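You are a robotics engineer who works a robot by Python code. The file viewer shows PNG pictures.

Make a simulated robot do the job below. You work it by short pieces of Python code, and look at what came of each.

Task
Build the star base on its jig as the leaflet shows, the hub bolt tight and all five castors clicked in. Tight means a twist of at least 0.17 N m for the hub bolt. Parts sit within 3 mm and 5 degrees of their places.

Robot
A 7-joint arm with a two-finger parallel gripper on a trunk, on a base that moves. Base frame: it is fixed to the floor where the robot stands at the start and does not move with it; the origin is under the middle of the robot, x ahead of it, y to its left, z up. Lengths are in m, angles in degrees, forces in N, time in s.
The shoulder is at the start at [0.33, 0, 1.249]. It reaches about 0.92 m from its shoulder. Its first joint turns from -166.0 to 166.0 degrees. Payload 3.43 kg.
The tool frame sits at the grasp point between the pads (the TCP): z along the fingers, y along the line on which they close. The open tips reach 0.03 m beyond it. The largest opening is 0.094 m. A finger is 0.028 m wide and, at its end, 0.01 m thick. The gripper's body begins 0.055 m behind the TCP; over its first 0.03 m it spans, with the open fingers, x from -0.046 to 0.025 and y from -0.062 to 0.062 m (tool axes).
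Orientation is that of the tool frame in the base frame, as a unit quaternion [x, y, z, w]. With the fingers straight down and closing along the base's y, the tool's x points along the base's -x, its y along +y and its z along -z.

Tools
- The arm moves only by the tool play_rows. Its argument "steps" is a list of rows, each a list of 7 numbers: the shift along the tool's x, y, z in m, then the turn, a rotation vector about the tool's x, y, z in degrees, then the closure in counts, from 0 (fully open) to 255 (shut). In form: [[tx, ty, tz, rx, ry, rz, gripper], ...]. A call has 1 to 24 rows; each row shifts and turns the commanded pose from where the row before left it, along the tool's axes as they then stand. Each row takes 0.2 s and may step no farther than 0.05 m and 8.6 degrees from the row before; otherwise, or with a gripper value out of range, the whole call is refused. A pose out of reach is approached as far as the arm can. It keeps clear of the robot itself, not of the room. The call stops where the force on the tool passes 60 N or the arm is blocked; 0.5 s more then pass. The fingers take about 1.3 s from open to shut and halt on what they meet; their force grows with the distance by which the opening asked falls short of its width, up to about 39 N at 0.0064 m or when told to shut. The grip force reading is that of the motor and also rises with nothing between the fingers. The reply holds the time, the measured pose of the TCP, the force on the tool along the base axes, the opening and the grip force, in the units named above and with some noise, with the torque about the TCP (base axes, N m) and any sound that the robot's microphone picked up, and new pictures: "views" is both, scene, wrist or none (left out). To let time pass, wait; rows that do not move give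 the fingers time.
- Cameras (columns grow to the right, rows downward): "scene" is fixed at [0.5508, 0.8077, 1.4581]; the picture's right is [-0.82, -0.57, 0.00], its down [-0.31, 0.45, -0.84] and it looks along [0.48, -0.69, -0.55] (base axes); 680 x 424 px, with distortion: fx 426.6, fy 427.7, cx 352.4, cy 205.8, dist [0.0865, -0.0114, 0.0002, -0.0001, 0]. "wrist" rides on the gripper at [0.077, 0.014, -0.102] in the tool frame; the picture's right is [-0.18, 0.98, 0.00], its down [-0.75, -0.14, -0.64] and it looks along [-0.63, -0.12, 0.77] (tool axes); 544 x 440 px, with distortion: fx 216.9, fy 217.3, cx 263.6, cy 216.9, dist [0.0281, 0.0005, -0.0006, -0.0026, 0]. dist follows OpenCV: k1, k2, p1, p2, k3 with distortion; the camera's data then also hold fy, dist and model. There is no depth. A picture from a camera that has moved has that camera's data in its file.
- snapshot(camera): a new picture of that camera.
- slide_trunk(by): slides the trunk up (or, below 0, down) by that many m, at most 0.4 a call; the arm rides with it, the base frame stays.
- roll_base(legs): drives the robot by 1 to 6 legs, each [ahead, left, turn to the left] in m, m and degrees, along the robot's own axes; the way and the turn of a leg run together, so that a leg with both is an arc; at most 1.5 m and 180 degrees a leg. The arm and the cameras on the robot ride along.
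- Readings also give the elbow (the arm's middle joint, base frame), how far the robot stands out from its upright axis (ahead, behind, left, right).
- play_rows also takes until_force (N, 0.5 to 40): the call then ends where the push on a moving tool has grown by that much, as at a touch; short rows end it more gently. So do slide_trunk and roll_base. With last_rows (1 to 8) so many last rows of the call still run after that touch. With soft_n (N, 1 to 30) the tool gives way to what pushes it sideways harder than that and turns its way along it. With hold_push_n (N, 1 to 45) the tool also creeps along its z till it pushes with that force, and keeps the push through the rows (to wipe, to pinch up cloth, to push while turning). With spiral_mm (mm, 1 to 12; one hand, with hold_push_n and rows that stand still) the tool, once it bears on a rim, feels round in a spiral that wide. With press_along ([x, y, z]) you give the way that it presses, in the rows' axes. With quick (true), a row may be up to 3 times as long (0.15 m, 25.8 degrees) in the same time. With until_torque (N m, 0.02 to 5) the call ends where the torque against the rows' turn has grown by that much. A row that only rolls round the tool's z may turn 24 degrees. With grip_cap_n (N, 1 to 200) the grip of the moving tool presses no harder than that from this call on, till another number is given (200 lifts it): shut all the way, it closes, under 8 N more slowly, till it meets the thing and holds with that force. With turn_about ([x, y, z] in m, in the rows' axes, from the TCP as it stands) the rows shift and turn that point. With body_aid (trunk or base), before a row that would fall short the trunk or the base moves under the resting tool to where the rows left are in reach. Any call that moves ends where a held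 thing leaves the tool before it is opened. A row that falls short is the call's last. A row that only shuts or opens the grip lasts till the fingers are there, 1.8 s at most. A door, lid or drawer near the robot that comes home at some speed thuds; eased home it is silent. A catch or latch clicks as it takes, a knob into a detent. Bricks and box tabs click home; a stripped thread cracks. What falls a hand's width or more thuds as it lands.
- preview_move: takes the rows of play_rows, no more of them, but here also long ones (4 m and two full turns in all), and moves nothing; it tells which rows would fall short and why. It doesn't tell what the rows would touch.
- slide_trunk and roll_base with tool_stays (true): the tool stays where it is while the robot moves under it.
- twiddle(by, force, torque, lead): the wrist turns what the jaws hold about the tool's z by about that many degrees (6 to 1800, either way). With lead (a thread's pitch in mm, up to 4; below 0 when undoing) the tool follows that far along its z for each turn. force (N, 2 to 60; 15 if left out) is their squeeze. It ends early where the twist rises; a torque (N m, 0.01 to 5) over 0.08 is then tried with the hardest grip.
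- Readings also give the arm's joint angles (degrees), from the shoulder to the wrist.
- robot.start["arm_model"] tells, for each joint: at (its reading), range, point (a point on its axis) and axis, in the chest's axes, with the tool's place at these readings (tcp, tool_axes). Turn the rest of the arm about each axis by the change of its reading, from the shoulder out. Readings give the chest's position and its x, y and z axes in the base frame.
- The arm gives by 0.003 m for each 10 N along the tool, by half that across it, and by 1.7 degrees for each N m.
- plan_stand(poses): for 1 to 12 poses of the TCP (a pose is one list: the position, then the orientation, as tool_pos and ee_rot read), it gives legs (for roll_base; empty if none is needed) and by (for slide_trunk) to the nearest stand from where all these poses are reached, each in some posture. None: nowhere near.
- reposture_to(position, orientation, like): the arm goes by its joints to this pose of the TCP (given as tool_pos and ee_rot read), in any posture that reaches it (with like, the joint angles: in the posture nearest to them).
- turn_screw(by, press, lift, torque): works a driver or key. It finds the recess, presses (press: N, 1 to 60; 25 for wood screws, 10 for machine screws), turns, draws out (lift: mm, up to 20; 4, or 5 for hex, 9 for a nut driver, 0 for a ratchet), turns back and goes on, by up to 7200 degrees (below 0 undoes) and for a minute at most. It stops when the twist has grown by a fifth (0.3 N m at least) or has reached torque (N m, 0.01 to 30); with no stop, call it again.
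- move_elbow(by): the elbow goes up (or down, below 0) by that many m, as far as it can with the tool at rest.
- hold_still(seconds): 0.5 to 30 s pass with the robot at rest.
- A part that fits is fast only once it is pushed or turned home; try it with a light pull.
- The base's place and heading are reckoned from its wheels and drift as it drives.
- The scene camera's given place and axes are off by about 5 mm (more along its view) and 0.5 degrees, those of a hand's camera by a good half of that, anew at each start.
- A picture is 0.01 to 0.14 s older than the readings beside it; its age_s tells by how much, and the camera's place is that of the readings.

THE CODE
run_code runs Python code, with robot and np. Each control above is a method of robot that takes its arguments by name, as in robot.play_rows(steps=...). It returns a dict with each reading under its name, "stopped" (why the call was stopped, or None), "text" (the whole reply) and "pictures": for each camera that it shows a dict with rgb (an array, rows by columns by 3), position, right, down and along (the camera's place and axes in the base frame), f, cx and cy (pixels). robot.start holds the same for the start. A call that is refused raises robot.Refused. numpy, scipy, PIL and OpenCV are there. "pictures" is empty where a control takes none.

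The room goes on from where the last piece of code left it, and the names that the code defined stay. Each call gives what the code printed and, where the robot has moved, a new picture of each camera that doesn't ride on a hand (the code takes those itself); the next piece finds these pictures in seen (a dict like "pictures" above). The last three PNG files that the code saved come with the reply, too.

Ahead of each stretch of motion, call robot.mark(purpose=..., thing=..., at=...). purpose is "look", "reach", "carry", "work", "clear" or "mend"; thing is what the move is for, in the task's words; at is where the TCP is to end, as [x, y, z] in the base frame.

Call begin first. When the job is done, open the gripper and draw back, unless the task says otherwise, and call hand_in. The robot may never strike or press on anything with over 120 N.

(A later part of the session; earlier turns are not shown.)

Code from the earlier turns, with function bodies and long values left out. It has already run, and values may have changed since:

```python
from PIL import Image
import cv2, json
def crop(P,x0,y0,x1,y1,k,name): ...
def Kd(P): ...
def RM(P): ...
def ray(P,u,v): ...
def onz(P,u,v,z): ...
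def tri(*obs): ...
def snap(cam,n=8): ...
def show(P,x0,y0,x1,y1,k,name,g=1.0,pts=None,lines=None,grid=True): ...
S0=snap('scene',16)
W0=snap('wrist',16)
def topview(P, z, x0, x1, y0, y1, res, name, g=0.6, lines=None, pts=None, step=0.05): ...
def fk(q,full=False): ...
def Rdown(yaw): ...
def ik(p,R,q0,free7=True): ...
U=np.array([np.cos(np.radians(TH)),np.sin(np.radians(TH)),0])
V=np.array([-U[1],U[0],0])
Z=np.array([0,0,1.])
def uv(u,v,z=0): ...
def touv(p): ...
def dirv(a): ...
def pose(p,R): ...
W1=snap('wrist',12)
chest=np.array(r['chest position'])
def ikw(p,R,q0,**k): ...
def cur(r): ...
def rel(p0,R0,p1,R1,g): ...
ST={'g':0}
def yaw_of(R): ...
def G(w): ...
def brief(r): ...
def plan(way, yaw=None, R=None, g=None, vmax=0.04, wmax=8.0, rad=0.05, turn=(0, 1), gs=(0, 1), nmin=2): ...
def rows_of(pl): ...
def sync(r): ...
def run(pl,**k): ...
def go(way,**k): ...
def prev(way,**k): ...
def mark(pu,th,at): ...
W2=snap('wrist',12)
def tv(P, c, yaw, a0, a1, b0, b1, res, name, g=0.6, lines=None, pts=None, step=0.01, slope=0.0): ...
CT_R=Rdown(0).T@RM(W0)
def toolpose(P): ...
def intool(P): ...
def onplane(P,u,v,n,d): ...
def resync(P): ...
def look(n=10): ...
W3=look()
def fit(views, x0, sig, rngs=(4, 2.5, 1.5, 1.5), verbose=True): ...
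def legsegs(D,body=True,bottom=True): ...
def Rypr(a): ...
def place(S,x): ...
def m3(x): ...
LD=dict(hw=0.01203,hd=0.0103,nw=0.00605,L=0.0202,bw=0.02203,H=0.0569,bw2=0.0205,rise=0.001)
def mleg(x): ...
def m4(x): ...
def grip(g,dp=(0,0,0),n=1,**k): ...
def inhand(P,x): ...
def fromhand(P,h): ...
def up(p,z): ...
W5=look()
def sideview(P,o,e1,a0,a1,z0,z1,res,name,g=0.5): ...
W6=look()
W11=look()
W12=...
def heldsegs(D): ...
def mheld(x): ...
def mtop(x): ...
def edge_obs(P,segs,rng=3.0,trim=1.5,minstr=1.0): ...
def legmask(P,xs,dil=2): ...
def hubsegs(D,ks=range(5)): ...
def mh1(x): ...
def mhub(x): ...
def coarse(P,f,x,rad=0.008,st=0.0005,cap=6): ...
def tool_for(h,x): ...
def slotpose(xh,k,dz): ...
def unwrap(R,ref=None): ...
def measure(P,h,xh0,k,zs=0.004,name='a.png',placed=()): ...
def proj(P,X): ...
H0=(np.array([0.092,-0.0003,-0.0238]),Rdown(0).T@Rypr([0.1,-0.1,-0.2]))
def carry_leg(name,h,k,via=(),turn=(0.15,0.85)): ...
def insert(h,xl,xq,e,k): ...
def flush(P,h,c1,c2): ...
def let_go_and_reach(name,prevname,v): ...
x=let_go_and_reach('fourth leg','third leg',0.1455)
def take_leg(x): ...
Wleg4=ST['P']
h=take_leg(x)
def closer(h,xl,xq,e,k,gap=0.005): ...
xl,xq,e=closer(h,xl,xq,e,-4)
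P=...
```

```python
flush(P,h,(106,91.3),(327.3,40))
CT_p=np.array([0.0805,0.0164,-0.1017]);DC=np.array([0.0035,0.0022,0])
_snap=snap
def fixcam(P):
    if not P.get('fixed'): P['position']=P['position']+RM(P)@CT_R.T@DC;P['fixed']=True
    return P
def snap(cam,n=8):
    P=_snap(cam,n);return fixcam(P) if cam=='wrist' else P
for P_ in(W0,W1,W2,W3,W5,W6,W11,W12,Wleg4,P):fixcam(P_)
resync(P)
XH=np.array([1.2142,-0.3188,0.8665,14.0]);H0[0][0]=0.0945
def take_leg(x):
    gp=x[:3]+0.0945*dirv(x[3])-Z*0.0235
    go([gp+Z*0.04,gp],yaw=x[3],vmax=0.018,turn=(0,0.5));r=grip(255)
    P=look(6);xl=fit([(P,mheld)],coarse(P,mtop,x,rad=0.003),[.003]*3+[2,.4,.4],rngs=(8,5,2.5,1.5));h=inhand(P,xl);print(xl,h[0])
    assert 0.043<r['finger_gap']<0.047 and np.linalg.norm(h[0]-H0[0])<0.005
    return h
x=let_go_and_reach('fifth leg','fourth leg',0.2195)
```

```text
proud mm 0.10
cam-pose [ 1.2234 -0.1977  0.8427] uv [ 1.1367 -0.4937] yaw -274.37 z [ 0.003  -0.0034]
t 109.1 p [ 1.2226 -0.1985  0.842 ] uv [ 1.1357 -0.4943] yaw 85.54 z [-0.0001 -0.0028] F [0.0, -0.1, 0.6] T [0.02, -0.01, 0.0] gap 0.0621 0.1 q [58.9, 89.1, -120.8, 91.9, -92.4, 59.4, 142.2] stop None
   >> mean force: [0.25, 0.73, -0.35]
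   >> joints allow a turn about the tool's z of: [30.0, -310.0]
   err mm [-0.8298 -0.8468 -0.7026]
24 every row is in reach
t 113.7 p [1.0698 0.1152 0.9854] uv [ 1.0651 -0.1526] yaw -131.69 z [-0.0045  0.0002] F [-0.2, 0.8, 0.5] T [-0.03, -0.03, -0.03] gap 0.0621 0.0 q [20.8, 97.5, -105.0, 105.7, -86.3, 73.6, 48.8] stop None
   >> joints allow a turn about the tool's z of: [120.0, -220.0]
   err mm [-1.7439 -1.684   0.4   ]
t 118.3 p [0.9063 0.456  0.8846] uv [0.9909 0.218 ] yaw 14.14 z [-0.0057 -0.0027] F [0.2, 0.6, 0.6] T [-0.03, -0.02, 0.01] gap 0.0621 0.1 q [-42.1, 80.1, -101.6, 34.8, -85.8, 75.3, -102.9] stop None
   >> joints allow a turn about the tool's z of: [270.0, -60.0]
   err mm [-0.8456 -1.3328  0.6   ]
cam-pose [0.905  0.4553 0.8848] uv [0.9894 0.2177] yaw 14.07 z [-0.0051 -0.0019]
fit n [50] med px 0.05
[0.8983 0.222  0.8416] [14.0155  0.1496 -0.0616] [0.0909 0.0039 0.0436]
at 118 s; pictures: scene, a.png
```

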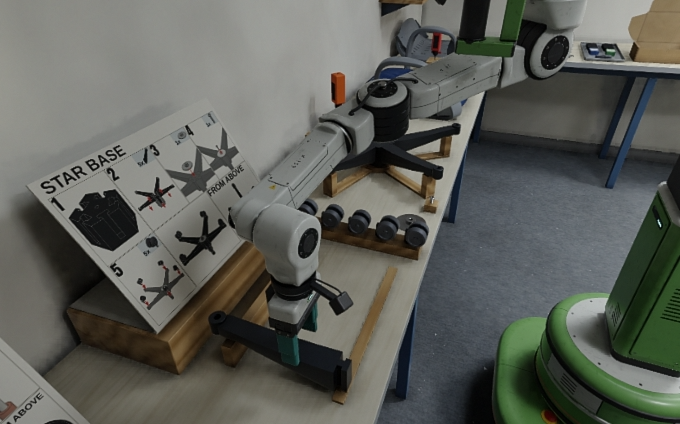

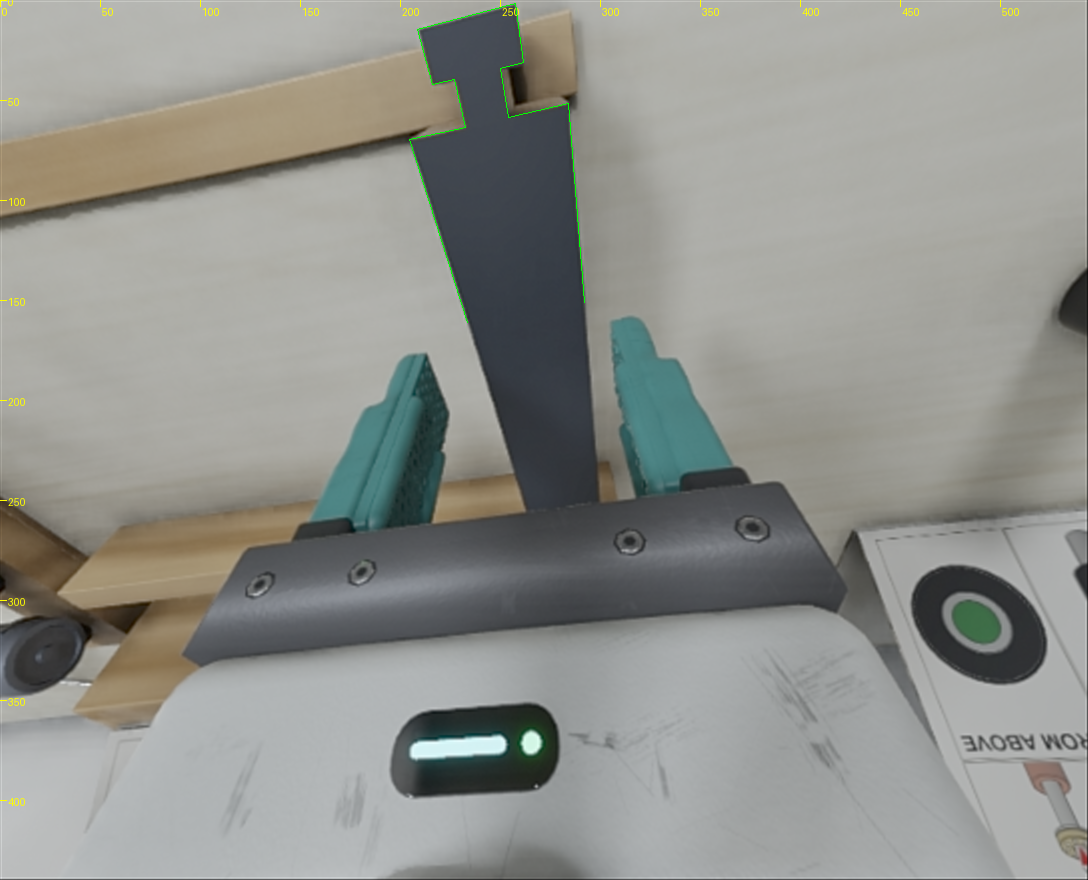

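```python
def rectify(P,quad,w,h_,name,g=0.8):
    K,d=Kd(P);q=cv2.undistortPoints(np.array(quad,np.float64)[:,None],K,d)[:,0]
    Hm=cv2.getPerspectiveTransform(np.float32([[0,0],[w,0],[w,h_],[0,h_]]),np.float32(q))
    X,Y=np.meshgrid(np.arange(w),np.arange(h_));n=np.stack([X,Y,np.ones_like(X)],-1)@Hm.T;n=n/n[...,2:]
    uvp=proj(P,P['position']+n.reshape(-1,3)@RM(P).T).reshape(h_,w,2).astype(np.float32)
    a=(np.clip(P['rgb']/255,0,1)**g*255).astype(np.float32)
    Image.fromarray(np.clip(cv2.remap(a,uvp[...,0],uvp[...,1],cv2.INTER_CUBIC),0,255).astype(np.uint8)).save(name)
rectify(S0,[(25.5,185),(205,98),(276.5,205.5),(157,333.5)],1300,1000,'a.png',0.6)
chest_old=chest.copy();CA=Rypr([14,0,0])
for sh in[(0.74,-0.60)]:
    chest=uv(*sh,1.2485);qq=np.array([60,90,-115,90,-90,65,-100.])
    for n,p_,y_ in[('slot0',uv(1.22,-0.61,0.84),14),('plate',uv(0.92,-0.3,0.812),14),('bolt',uv(0.875,-0.395,0.84),14),('hub',uv(1.098,-0.609,0.9),14),('hubdrv',uv(1.098,-0.609,1.05),14),('driver',uv(1.33,-0.845,0.97),-30),('c1',uv(0.875,-0.185,0.85),14),('c5',uv(1.16,-0.185,0.85),14)]+[('s%d'%k,up(XH[:3]+0.29*dirv(14+72*k),0.93),14+72*k) for k in(0,1,2,-2,-1)]:
        q_,e_=ikw(p_,Rdown(y_),qq);print(n,q_.round(0),round(e_,2))
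```

```text
slot0 [  38.   94. -130.   86.  -82.   51. -137.] 0.0
plate [ -17.   94. -135.  108. -102.   47.  -51.] 0.0
bolt [  -8.   94. -133.  129. -118.   55.  -35.] 0.0
hub [  54.   93. -116.  115.  -99.   65. -118.] 0.0
hubdrv [  61.   90.  -89.  120.  -90.   91. -120.] 0.0
driver [  49.   92. -112.   49.  -74.   75. -138.] 0.0
c1 [ -30.   93. -126.   96.  -90.   54.  -55.] 0.0
c5 [ -22.   95. -143.   59.  -52.   50. -115.] 0.0
s0 [  22.   94. -130.   44.  -57.   66. -166.] 0.0
s1 [  10.   92. -111.   82.  -85.   69. -181.] 0.0
s2 [   9.   93. -117.  144. -111.   72.  174.] 0.0
s-2 [ 117.   93. -116.  142. -110.   72.   -8.] 0.0
s-1 [  73.   92. -112.   81.  -84.   69. -102.] 0.0
at 118 s; pictures: a.png
```

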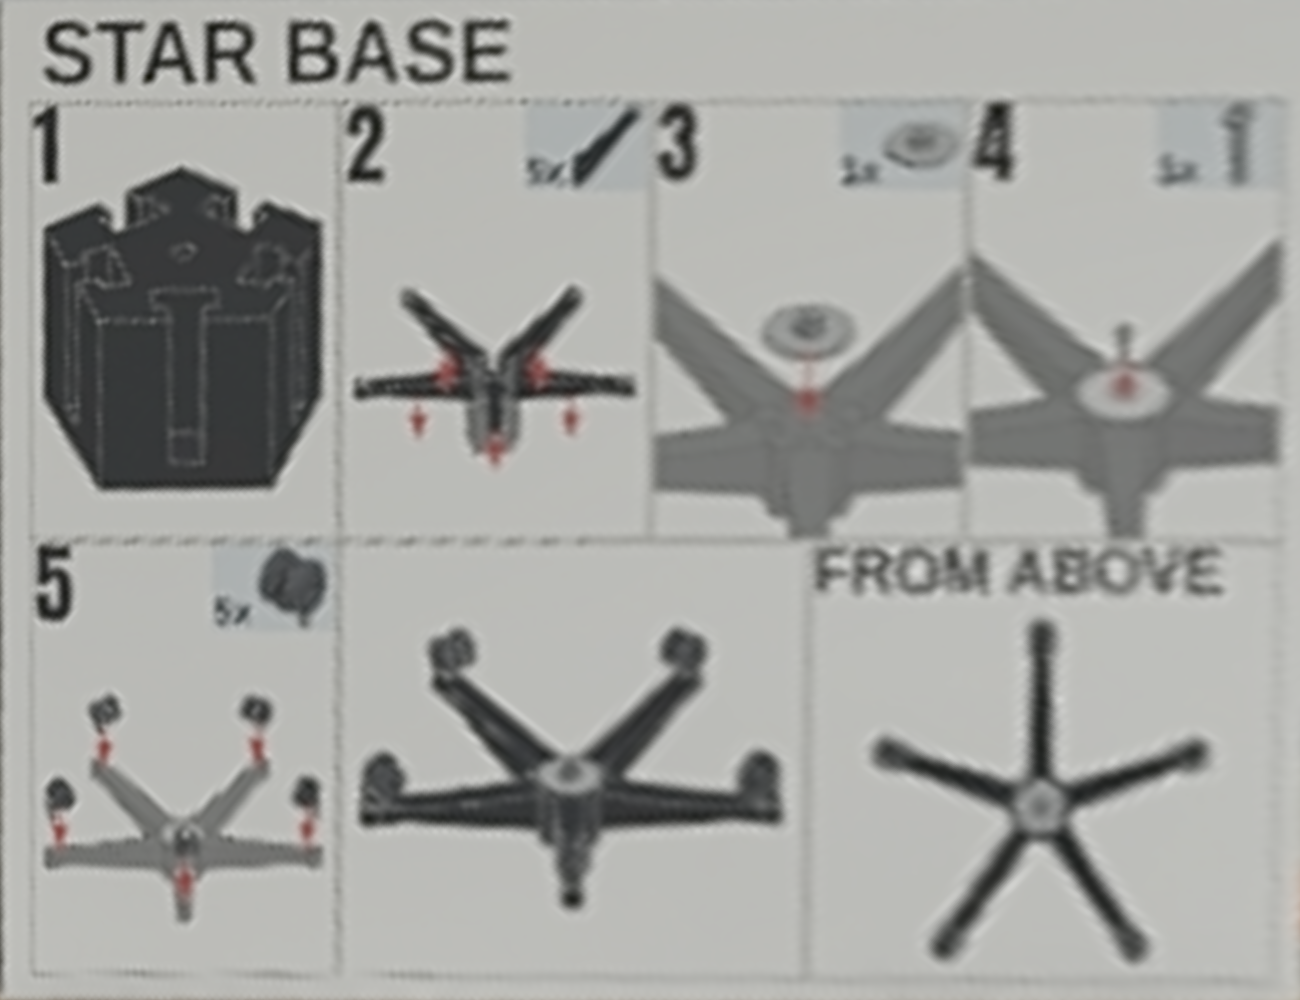

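```python
h=take_leg(x)
s=slotpose(XH,0,0);p,R=tool_for(h,s)
mark('carry','fifth leg',p)
r=go([up(ST['p'],0.985),uv(1.02,-0.33,0.985)],yaw=14,vmax=0.038,rad=0.06,turn=(0.3,1))
assert not r['stopped']
bx,by,bh=r['robot x, y, heading'];d=Rypr([bh,0,0]).T@(uv(0.41,-0.60)-np.array([bx,by,0]));print(d)
r=robot.roll_base(legs=[[float(d[0]),float(d[1]),0.0]]);brief(r);print(r['robot x, y, heading'],r['chest position']);sync(r)
P=look();show(P,0,0,544,440,2,'a.png',0.6,lines=mhub(XH))
```

```text
t 119.7 p [0.9072 0.4607 0.8198] uv [0.9929 0.2223] yaw 14.01 z [0.0015 0.0042] F [-0.3, 0.3, 0.6] T [-0.06, 0.02, 0.01] gap 0.0621 0.0 q [-50.4, 72.7, -100.8, 16.3, -84.6, 70.2, -112.8] stop None
   >> joints allow a turn about the tool's z of: [280.0, -60.0]
   err mm [-0.1287  0.8465  1.6503]
t 121.1 p [0.9075 0.4608 0.82  ] uv [0.9932 0.2224] yaw 14.01 z [0.0015 0.0042] F [-0.7, -0.8, 2.2] T [0.0, -0.03, 0.0] gap 0.0453 38.7 q [-50.5, 72.7, -100.8, 15.9, -84.5, 70.3, -112.9] stop None
   >> mean force: [-0.08, -0.51, 0.78]
   >> joints allow a turn about the tool's z of: [280.0, -60.0]
   err mm [0.1713 0.9465 1.8503]
cam-pose [0.9074 0.4618 0.8197] uv [0.9934 0.2234] yaw 14.02 z [0.0015 0.0015]
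fit n [79] med px 0.06
[ 0.8152  0.439   0.842  13.9082 -0.1207 -0.2454] [ 0.0949  0.0002 -0.0225]
t 125.8 p [ 1.0716 -0.0679  0.9808] uv [ 1.0216 -0.3305] yaw 14.01 z [-0.0005  0.004 ] F [-0.1, -0.1, -3.0] T [-0.02, 0.07, -0.02] gap 0.0453 38.7 q [51.0, 99.3, -107.3, 125.2, -92.2, 70.4, -107.1] stop None
   >> joints allow a turn about the tool's z of: [280.0, -60.0]
   err mm [ 1.6943 -0.0638 -4.2   ]
[ 0.0456 -0.2355  0.    ]
t 127.7 p [ 1.1713 -0.2746  0.9812] uv [ 1.0672 -0.5554] yaw 14.14 z [-0.0005  0.004 ] F [0.6, 0.1, -3.5] T [-0.01, 0.07, -0.01] gap 0.0453 38.5 q [51.0, 99.3, -107.3, 125.2, -92.2, 70.4, -107.1] stop None
[0.55, -0.4731, 14.0] [0.8669, -0.3934, 1.2484]
cam-pose [ 1.1711 -0.2739  0.9822] uv [ 1.0672 -0.5547] yaw 14.26 z [0.0012 0.002 ]
at 128 s; pictures: scene, a.png
```

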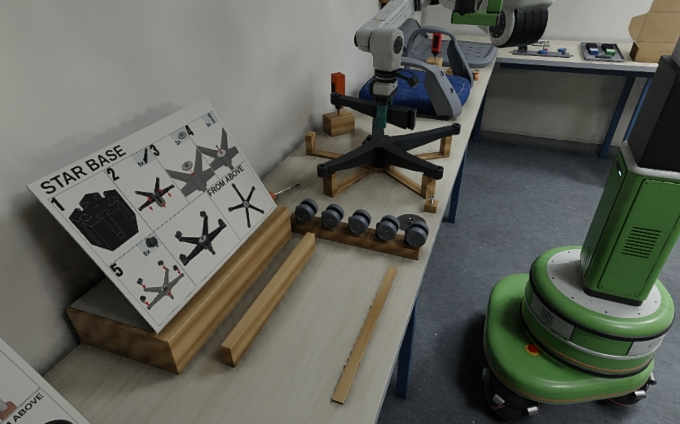

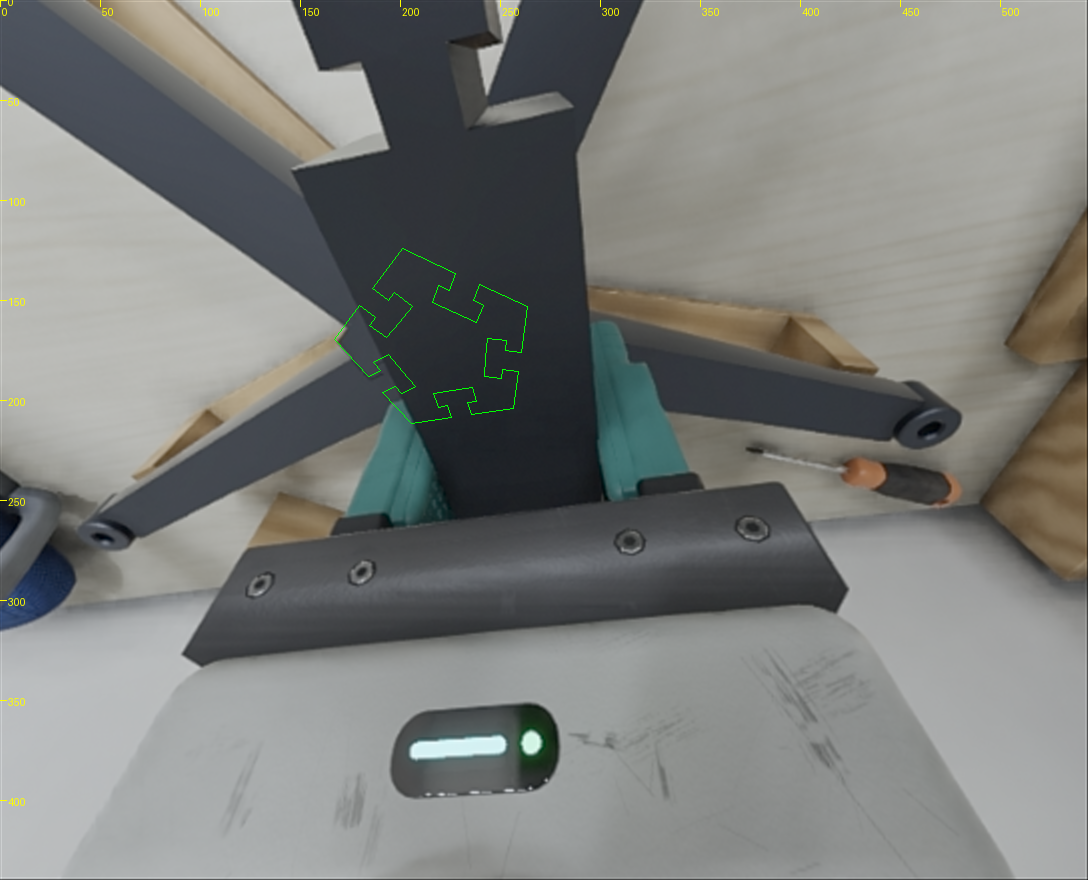

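```python
Wst2=P
for px in[(464.5,213.5),(52,267)]:
    X=onz(P,*px,0.890);d=X-XH[:3];print(touv(X),np.linalg.norm(d[:2]),np.degrees(np.arctan2(d[1],d[0])))
print('table back edge',touv(onz(P,450,257,0.781)),touv(onz(P,70,299,0.781)))
s=slotpose(XH,0,LD['H']+0.015);p,R=tool_for(h,s)
kw=dict(yaw=unwrap(R),R=R,vmax=0.03,rad=0.04,turn=(0,0.7))
if prev([up(p,0.97),p,p-Z*0.08],**kw):
    r=go([up(p,0.97),p],**kw)
    xl,xq,e=measure(look(),h,XH,0,zs=0.002)
```

```text
[ 1.1843 -0.3423  0.89  ] 0.28018238530718964 86.32355692977349
[ 1.1807 -0.8714  0.89  ] 0.27532027271326187 -58.19471224738312
table back edge [ 1.4197 -0.2149  0.781 ] [ 1.412  -1.1168  0.781 ]
12 every row is in reach
t 130.0 p [ 1.3309 -0.2893  0.9155] uv [ 1.2182 -0.6091] yaw 14.14 z [-0.0005  0.004 ] F [0.3, -0.6, -2.8] T [-0.01, 0.05, 0.01] gap 0.0453 38.6 q [47.3, 91.0, -111.5, 92.5, -89.8, 68.4, -135.2] stop None
   >> joints allow a turn about the tool's z of: [300.0, -30.0]
   err mm [-0.7792  0.184  -0.5453]
cam-pose [ 1.3321 -0.2886  0.9161] uv [ 1.2195 -0.6087] yaw 14.19 z [0.0022 0.0011]
fit n [16] med px 0.12
leg [ 1.2399 -0.3117  0.9385 14.0977 -0.1253 -0.3027] hub [ 1.2159 -0.3174  0.8671 13.9851] tenon foot off (radial,lateral,up) mm [-1.2765 -0.5214 14.4577] yaw off 0.11
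at 130 s; pictures: scene, a.png
```

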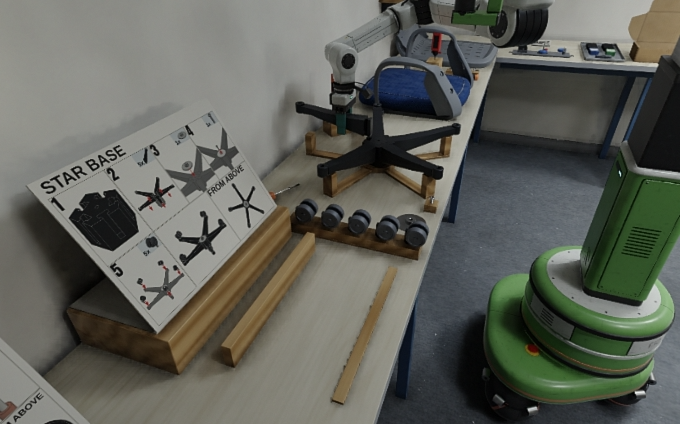

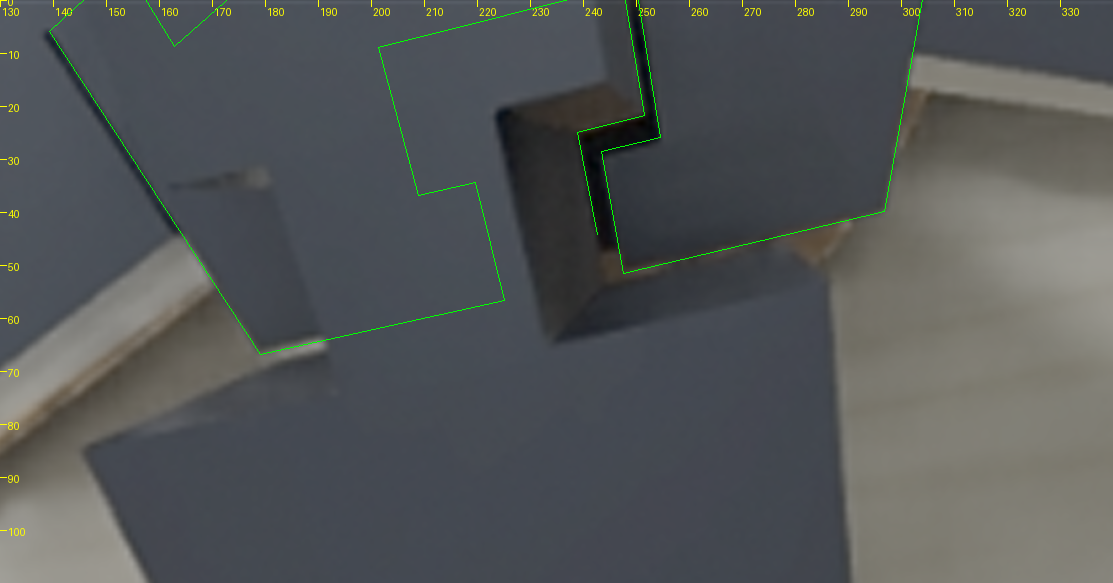

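```python
XH=xq.copy()
P=insert(h,xl,xq,e,0)
show(W2,55,55,150,145,10,'a.png',0.8)
show(W2,0,55,60,115,15,'c.png',0.8)
```

```text
t 134.9 p [ 1.3315 -0.2892  0.844 ] uv [ 1.2188 -0.6091] yaw 14.48 z [0.0015 0.0042] F [-2.8, -1.0, -1.2] T [0.08, -0.3, 0.01] gap 0.0453 38.7 q [45.0, 84.6, -116.0, 86.8, -94.4, 63.7, -136.2] stop stopped in row 22: the force on the tool changed by as much as was asked; the commanded pose now lies on the row's line, as far along as the tool got
   >> joints allow a turn about the tool's z of: [310.0, -30.0]
   >> stopped in row 22: the force on the tool changed by as much as was asked; the commanded pose now lies on the row's line, as far along as the tool got
   err mm [-1.7291 -1.2278  4.3033]
cam-pose [ 1.3321 -0.2867  0.844 ] uv [ 1.22   -0.6069] yaw 14.36 z [0.0006 0.0011]
leg top above hub top mm -0.7
at 135 s; pictures: scene, b.png, a.png, c.png
```

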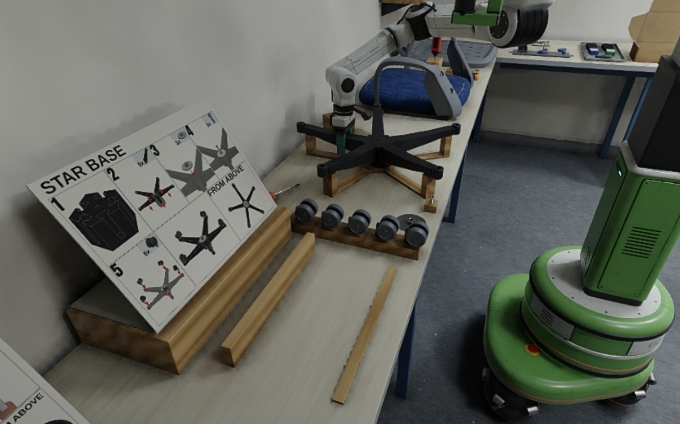

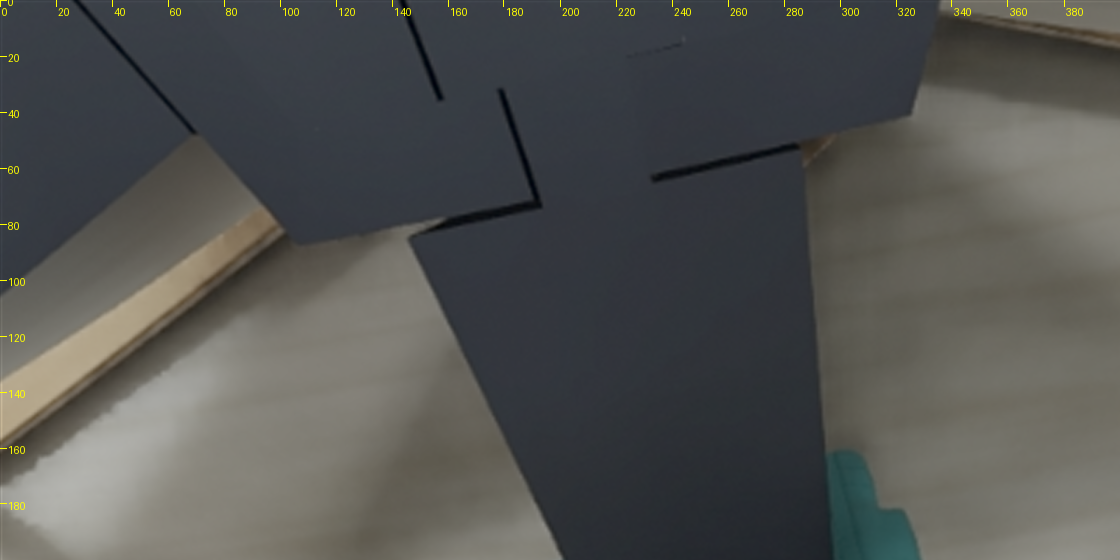

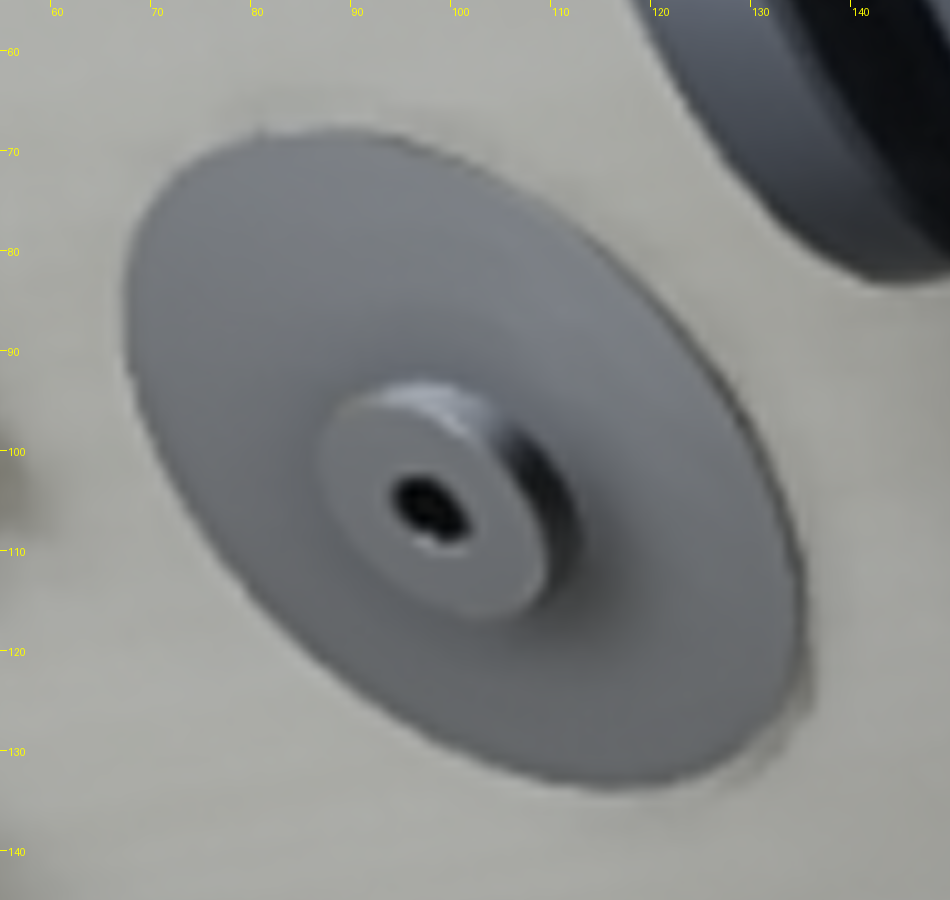

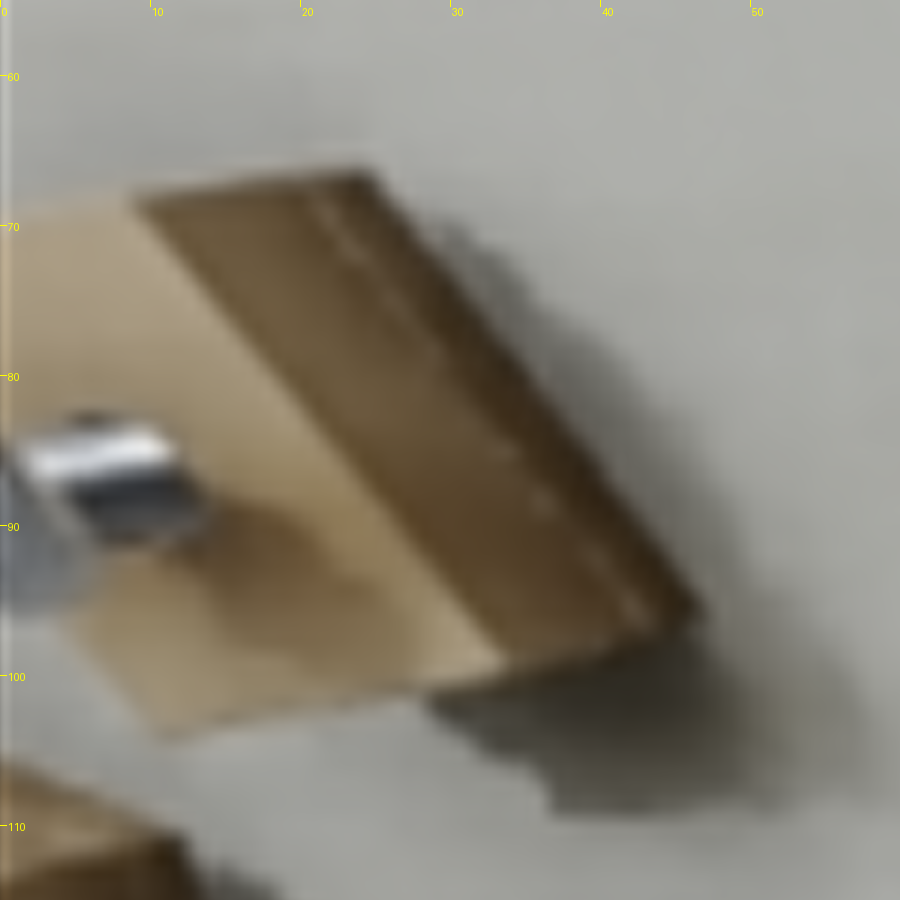

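```python
flush(P,h,(106.5,87.5),(325.7,41))
def circ(c,r,a0=0,a1=360,n=16,e1=np.array([1.,0,0]),e2=np.array([0,1.,0])):
    t=np.radians(np.linspace(a0,a1,n+1));dt=t[1]-t[0];rr=r/(1-dt*dt/12)
    p=np.array(c)+rr*(np.outer(np.cos(t),e1)+np.outer(np.sin(t),e2));return np.stack([p[:-1],p[1:]],1)
def mplate0(x): return np.r_[circ(x[:3],x[3],n=24),circ(x[:3]+Z*x[5],x[4],n=10)]
c=onz(W2,101.5,103.5,0.784)
xp=fit([(W2,mplate0)],np.r_[c,0.042,0.014,0.008],[.004,.004,.0001,.004,.002,.003],rngs=(4,3,2,1.5));print(touv(xp[:3]),xp[3:])
show(W2,55,55,150,145,8,'b.png',0.8,lines=mplate0(xp))
mark('clear','fifth leg',up(ST['p'],0.96))
r=grip(G(0.062))
gp=xp[:3]+Z*0.032
mark('reach','clamp plate',gp)
way=[up(ST['p'],0.97),up(gp,0.97),up(gp,0.915)];kw=dict(yaw=14,g=G(0.046),gs=(0.3,1),rad=0.05,vmax=0.04)
if prev(way+[gp],**kw):
    r=go(way,**kw);WP=look();show(WP,0,0,544,440,2,'a.png',0.7,lines=mplate0(xp))
```

```text
proud mm 0.03
fit n [34] med px 0.17
[ 0.9124 -0.3001  0.784 ] [0.0426 0.0138 0.0119]
t 135.8 p [ 1.3318 -0.2892  0.8436] uv [ 1.2191 -0.6092] yaw 13.89 z [0.0017 0.0022] F [-0.7, -0.5, 0.6] T [-0.02, 0.0, 0.04] gap 0.0621 0.0 q [45.0, 84.5, -116.0, 86.7, -94.5, 63.6, -135.8] stop None
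   >> mean force: [-0.41, -0.51, -0.35]
   >> joints allow a turn about the tool's z of: [310.0, -30.0]
   err mm [-0.2807 -2.4521 -0.3556]
19 every row is in reach
t 139.7 p [ 0.9593 -0.0681  0.9171] uv [ 0.9128 -0.3029] yaw 13.89 z [-0.0005  0.004 ] F [-0.3, -0.2, -0.3] T [-0.02, -0.02, 0.0] gap 0.0462 0.0 q [-2.1, 87.4, -110.0, 120.0, -102.8, 73.9, -55.4] stop None
   >> joints allow a turn about the tool's z of: [240.0, -120.0]
   err mm [ 1.0656 -2.6684  2.1   ]
cam-pose [ 0.959  -0.0658  0.9177] uv [ 0.9131 -0.3006] yaw 13.85 z [-0.0004  0.0055]
at 140 s; pictures: scene, b.png, a.png
```

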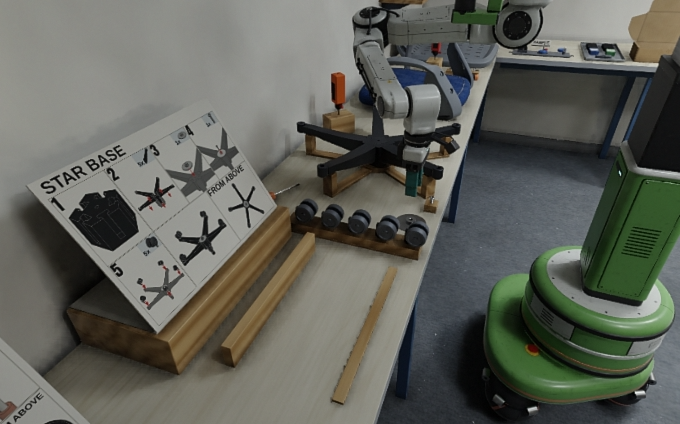

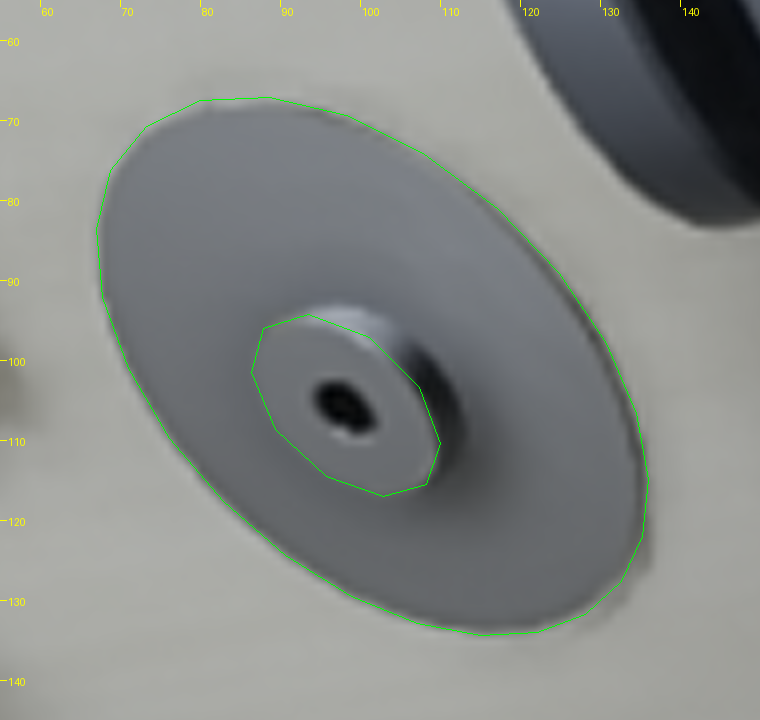

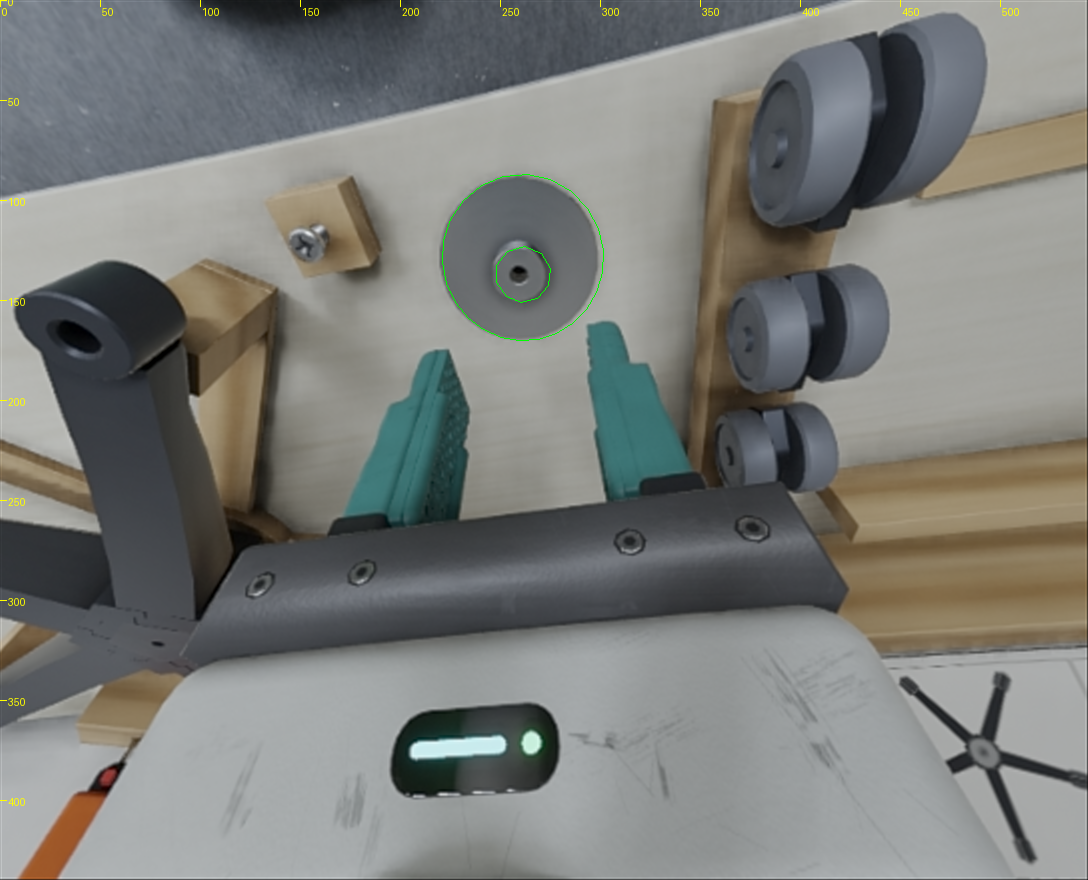

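```python
def mplate1(x): return np.r_[circ(x[:3],x[3],n=32),circ(x[:3]+Z*x[5],x[4],n=14),circ(x[:3]+Z*x[5],x[6],n=6)]
xp1=fit([(WP,mplate1)],np.r_[xp,0.0045],[.004,.004,.0001,.004,.002,.003,.001],rngs=(4,3,2,1.5));print(touv(xp1[:3]),xp1[3:])
xp2=fit([(WP,mplate1),(W2,mplate0)],xp1,[.004,.004,.004,.004,.002,.003,.001],rngs=(4,3,2,1.5));print(touv(xp2[:3]),xp2[3:])
show(WP,125,75,310,180,6,'a.png',0.8,lines=mplate1(xp1))
show(WP,0,320,130,440,7,'b.png',0.7)
show(WP,440,325,544,440,8,'c.png',0.7)
X,e_=tri((WP,152,123),(S0,432.3,197.3));print('bolt',touv(X),e_)
X,e_=tri((WP,152,123),(W0,306.75,211));print('bolt',touv(X),e_)
X,e_=tri((WP,38,167.5),(seen['scene'],436.5,169));print('sock',touv(X),e_,touv(onz(WP,38,167.5,0.89)))
```

```text
fit n [52] med px 0.11
[ 0.9118 -0.3024  0.784 ] [0.0419 0.0138 0.0098 0.0046]
fit n [52, 34] med px 0.19
[ 0.9127 -0.3026  0.7809] [0.0426 0.0139 0.011  0.0047]
bolt [ 0.874  -0.3875  0.8232] [1.2, 1.2]
bolt [ 0.8745 -0.392   0.8141] [0.2, 0.2]
sock [ 0.8783 -0.4492  0.8794] [3.6, 3.6] [ 0.8714 -0.4352  0.89  ]
at 140 s; pictures: a.png, b.png, c.png
```

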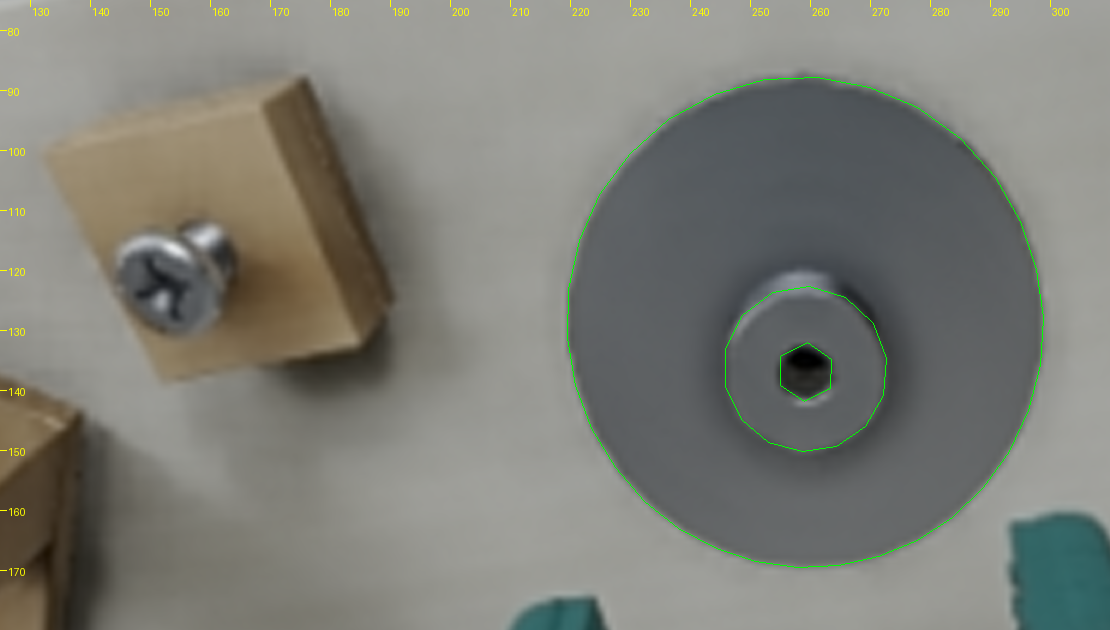

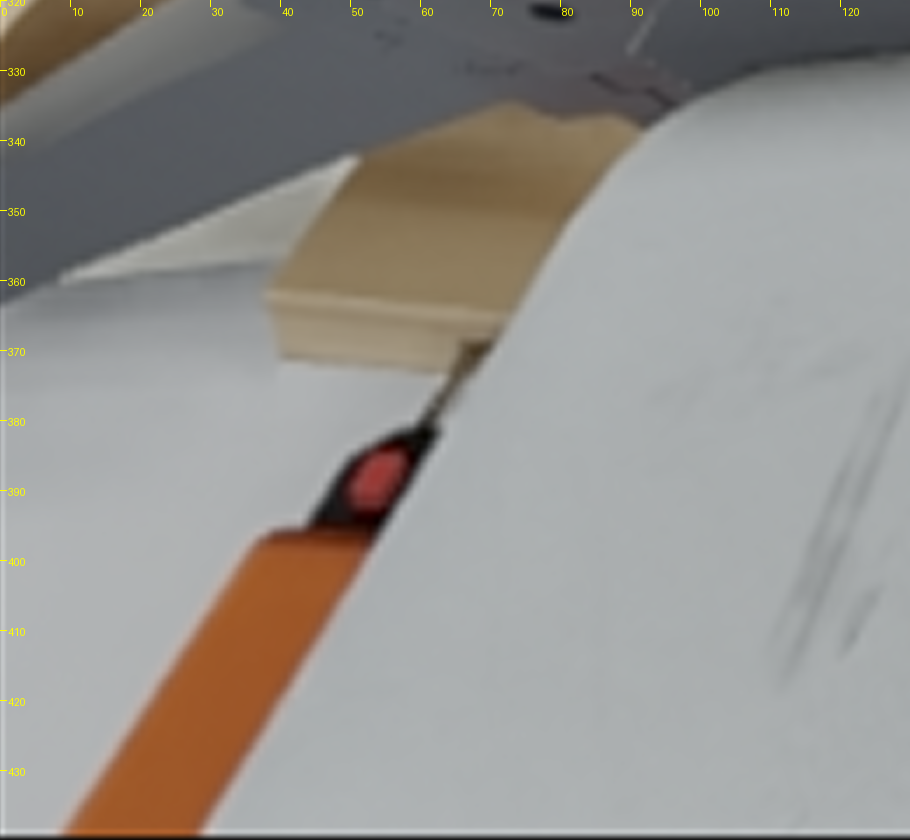

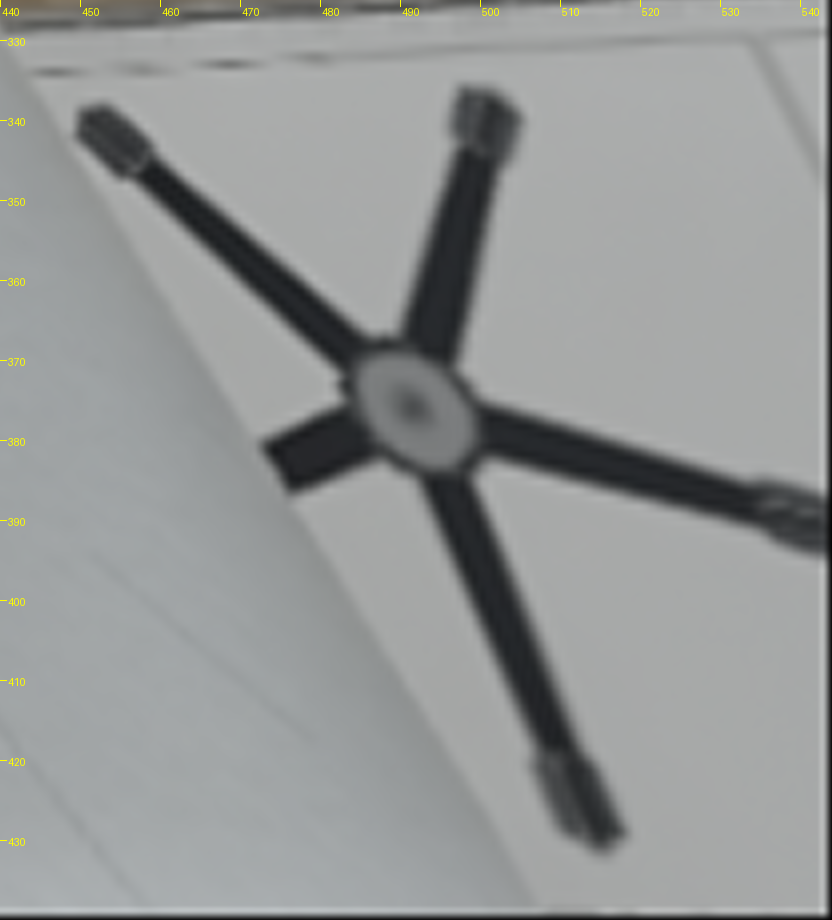

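```python
r=go([up(xp1[:3],0.87),up(xp1[:3],0.820)],yaw=14,vmax=0.02,turn=(0,0.5))
WP2=look()
c=coarse(WP2,mplate1,xp1,rad=0.004)
def mpB(x): y=x.copy();y[:2]=x[7:9];return mplate1(y)
xp3=fit([(WP,mplate1),(WP2,mpB)],np.r_[xp1,c[:2]],[.004,.004,.004,.004,.002,.003,.001,.004,.004],rngs=(4,3,2,1.5));print(touv(xp3[:3]),xp3[3:7],touv(np.r_[xp3[7:9],0]))
print('in tool',ST['R'].T@(np.r_[xp3[7:9],xp3[2]]-ST['p']))
show(WP2,0,60,400,300,2.8,'a.png',0.8,lines=mpB(xp3))
```

```text
t 141.3 p [ 0.9585 -0.0679  0.82  ] uv [ 0.912  -0.3025] yaw 13.89 z [-0.0005  0.004 ] F [0.4, -0.3, 0.0] T [0.01, 0.02, -0.02] gap 0.0462 0.0 q [-4.0, 78.9, -119.2, 112.0, -112.9, 67.9, -56.4] stop None
   >> joints allow a turn about the tool's z of: [270.0, -130.0]
   err mm [ 0.272  -0.0564  0.    ]
cam-pose [ 0.9584 -0.0667  0.8191] uv [ 0.9123 -0.3014] yaw 13.88 z [-0.0012  0.0041]
fit n [52, 48] med px 0.18
[ 0.914  -0.3029  0.7776] [0.043  0.0142 0.01   0.0048] [ 0.9141 -0.3032  0.    ]
in tool [-0.0019 -0.002   0.0416]
at 141 s; pictures: scene, a.png
```

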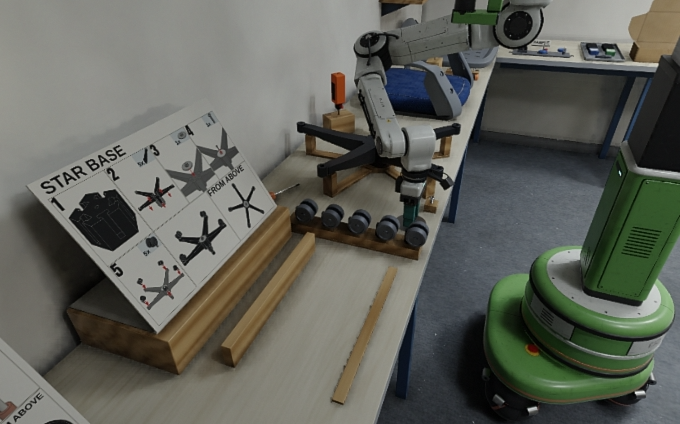

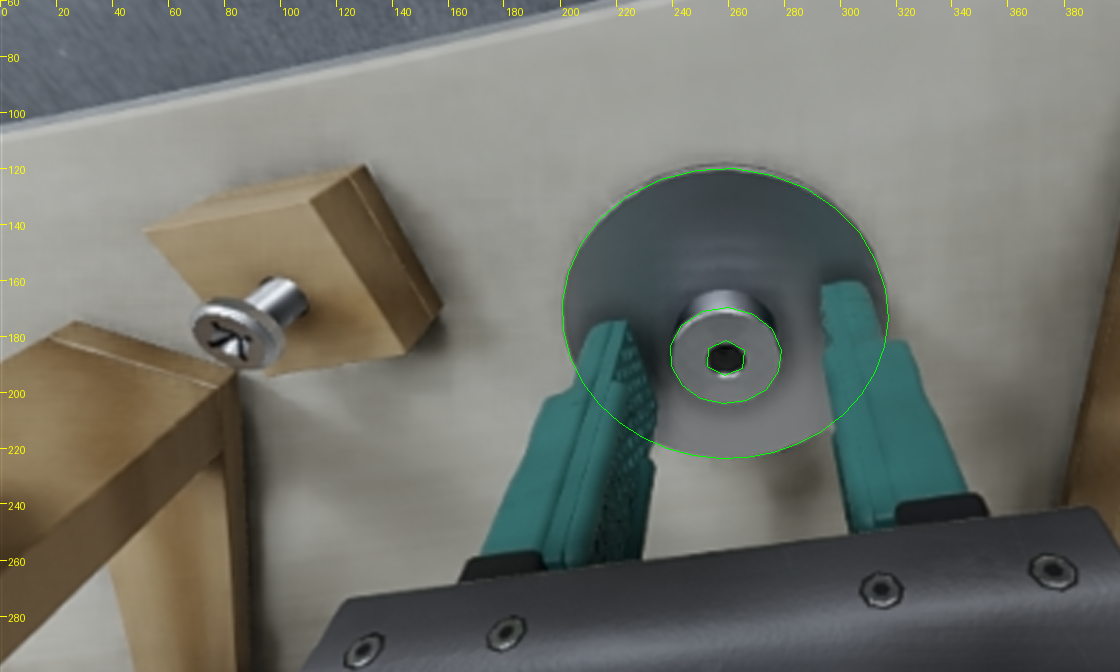

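```python
def touch_down(dxy,depth,step,f,back=0.0012,g=None):
    n=int(np.ceil(depth/step));g=ST['g'] if g is None else g;R=ST['R'];rows=[]
    for i in range(n): rows.append(list(map(float,R.T@((np.r_[dxy[:2],0]/2 if i<2 else 0)-Z*depth/n)))+[0,0,0,g])
    k={}
    if back: rows.append(list(map(float,R.T@(Z*back)))+[0,0,0,g]);k=dict(last_rows=1)
    r=robot.play_rows(steps=rows,until_force=f,**k);brief(r);sync(r);ST['g']=g;return r
r=touch_down(U*0.0003-V*0.0016,0.0135,0.0015,2.5,back=0.0015)
r=grip(255)
WP3=look()
PD=xp3[3:7]*0.042/0.043
def mpl(x): return place(mplate1(np.r_[0,0,0,PD]),np.r_[x[:3],0,x[3:5]])
def greenmask(P):
    a=P['rgb'];m=((a[...,1]>a[...,0]*1.3+4)).astype(np.uint8);m[np.arange(440)[:,None]>(274-(np.arange(544)[None,:]-122)*33/268-3)]=1
    Q=dict(P);Q['mask']=cv2.dilate(m,np.ones((5,5),np.uint8))>0;return Q
xq_=fit([(greenmask(WP3),mpl)],np.r_[ST['p']-Z*0.0315,0,0],[.003]*3+[1,1],rngs=(5,4,2.5,1.5));print(xq_,ST['R'].T@(xq_[:3]-ST['p']))
show(WP3,180,100,340,260,6,'a.png',0.8,lines=mpl(xq_))
```

```text
t 143.6 p [ 0.9604 -0.0685  0.8139] uv [ 0.9137 -0.3036] yaw 13.89 z [-0.0005  0.004 ] F [-0.4, 0.6, -1.1] T [0.0, -0.02, 0.01] gap 0.0462 0.2 q [-3.9, 78.5, -119.7, 111.6, -113.3, 67.5, -56.6] stop None
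   >> joints allow a turn about the tool's z of: [270.0, -130.0]
   >> a touch in row 6; it went on from row 10
t 144.6 p [ 0.9603 -0.068   0.8141] uv [ 0.9137 -0.3031] yaw 14.01 z [ 0.0022 -0.0017] F [0.3, -0.7, -0.4] T [0.03, 0.02, 0.01] gap 0.0274 39.4 q [-4.2, 78.6, -119.7, 111.3, -113.0, 67.8, -56.6] stop None
   >> mean force: [0.05, -0.13, 0.04]
   >> joints allow a turn about the tool's z of: [270.0, -130.0]
   err mm [-0.1  0.5  0.2]
cam-pose [ 0.9587 -0.0677  0.8156] uv [ 0.9123 -0.3024] yaw 13.83 z [ 0.0032 -0.003 ]
fit n [33] med px 0.18
[ 0.9571 -0.0675  0.783   0.8534 -0.8823] [0.0015 0.0006 0.0326]
at 145 s; pictures: scene, a.png
```

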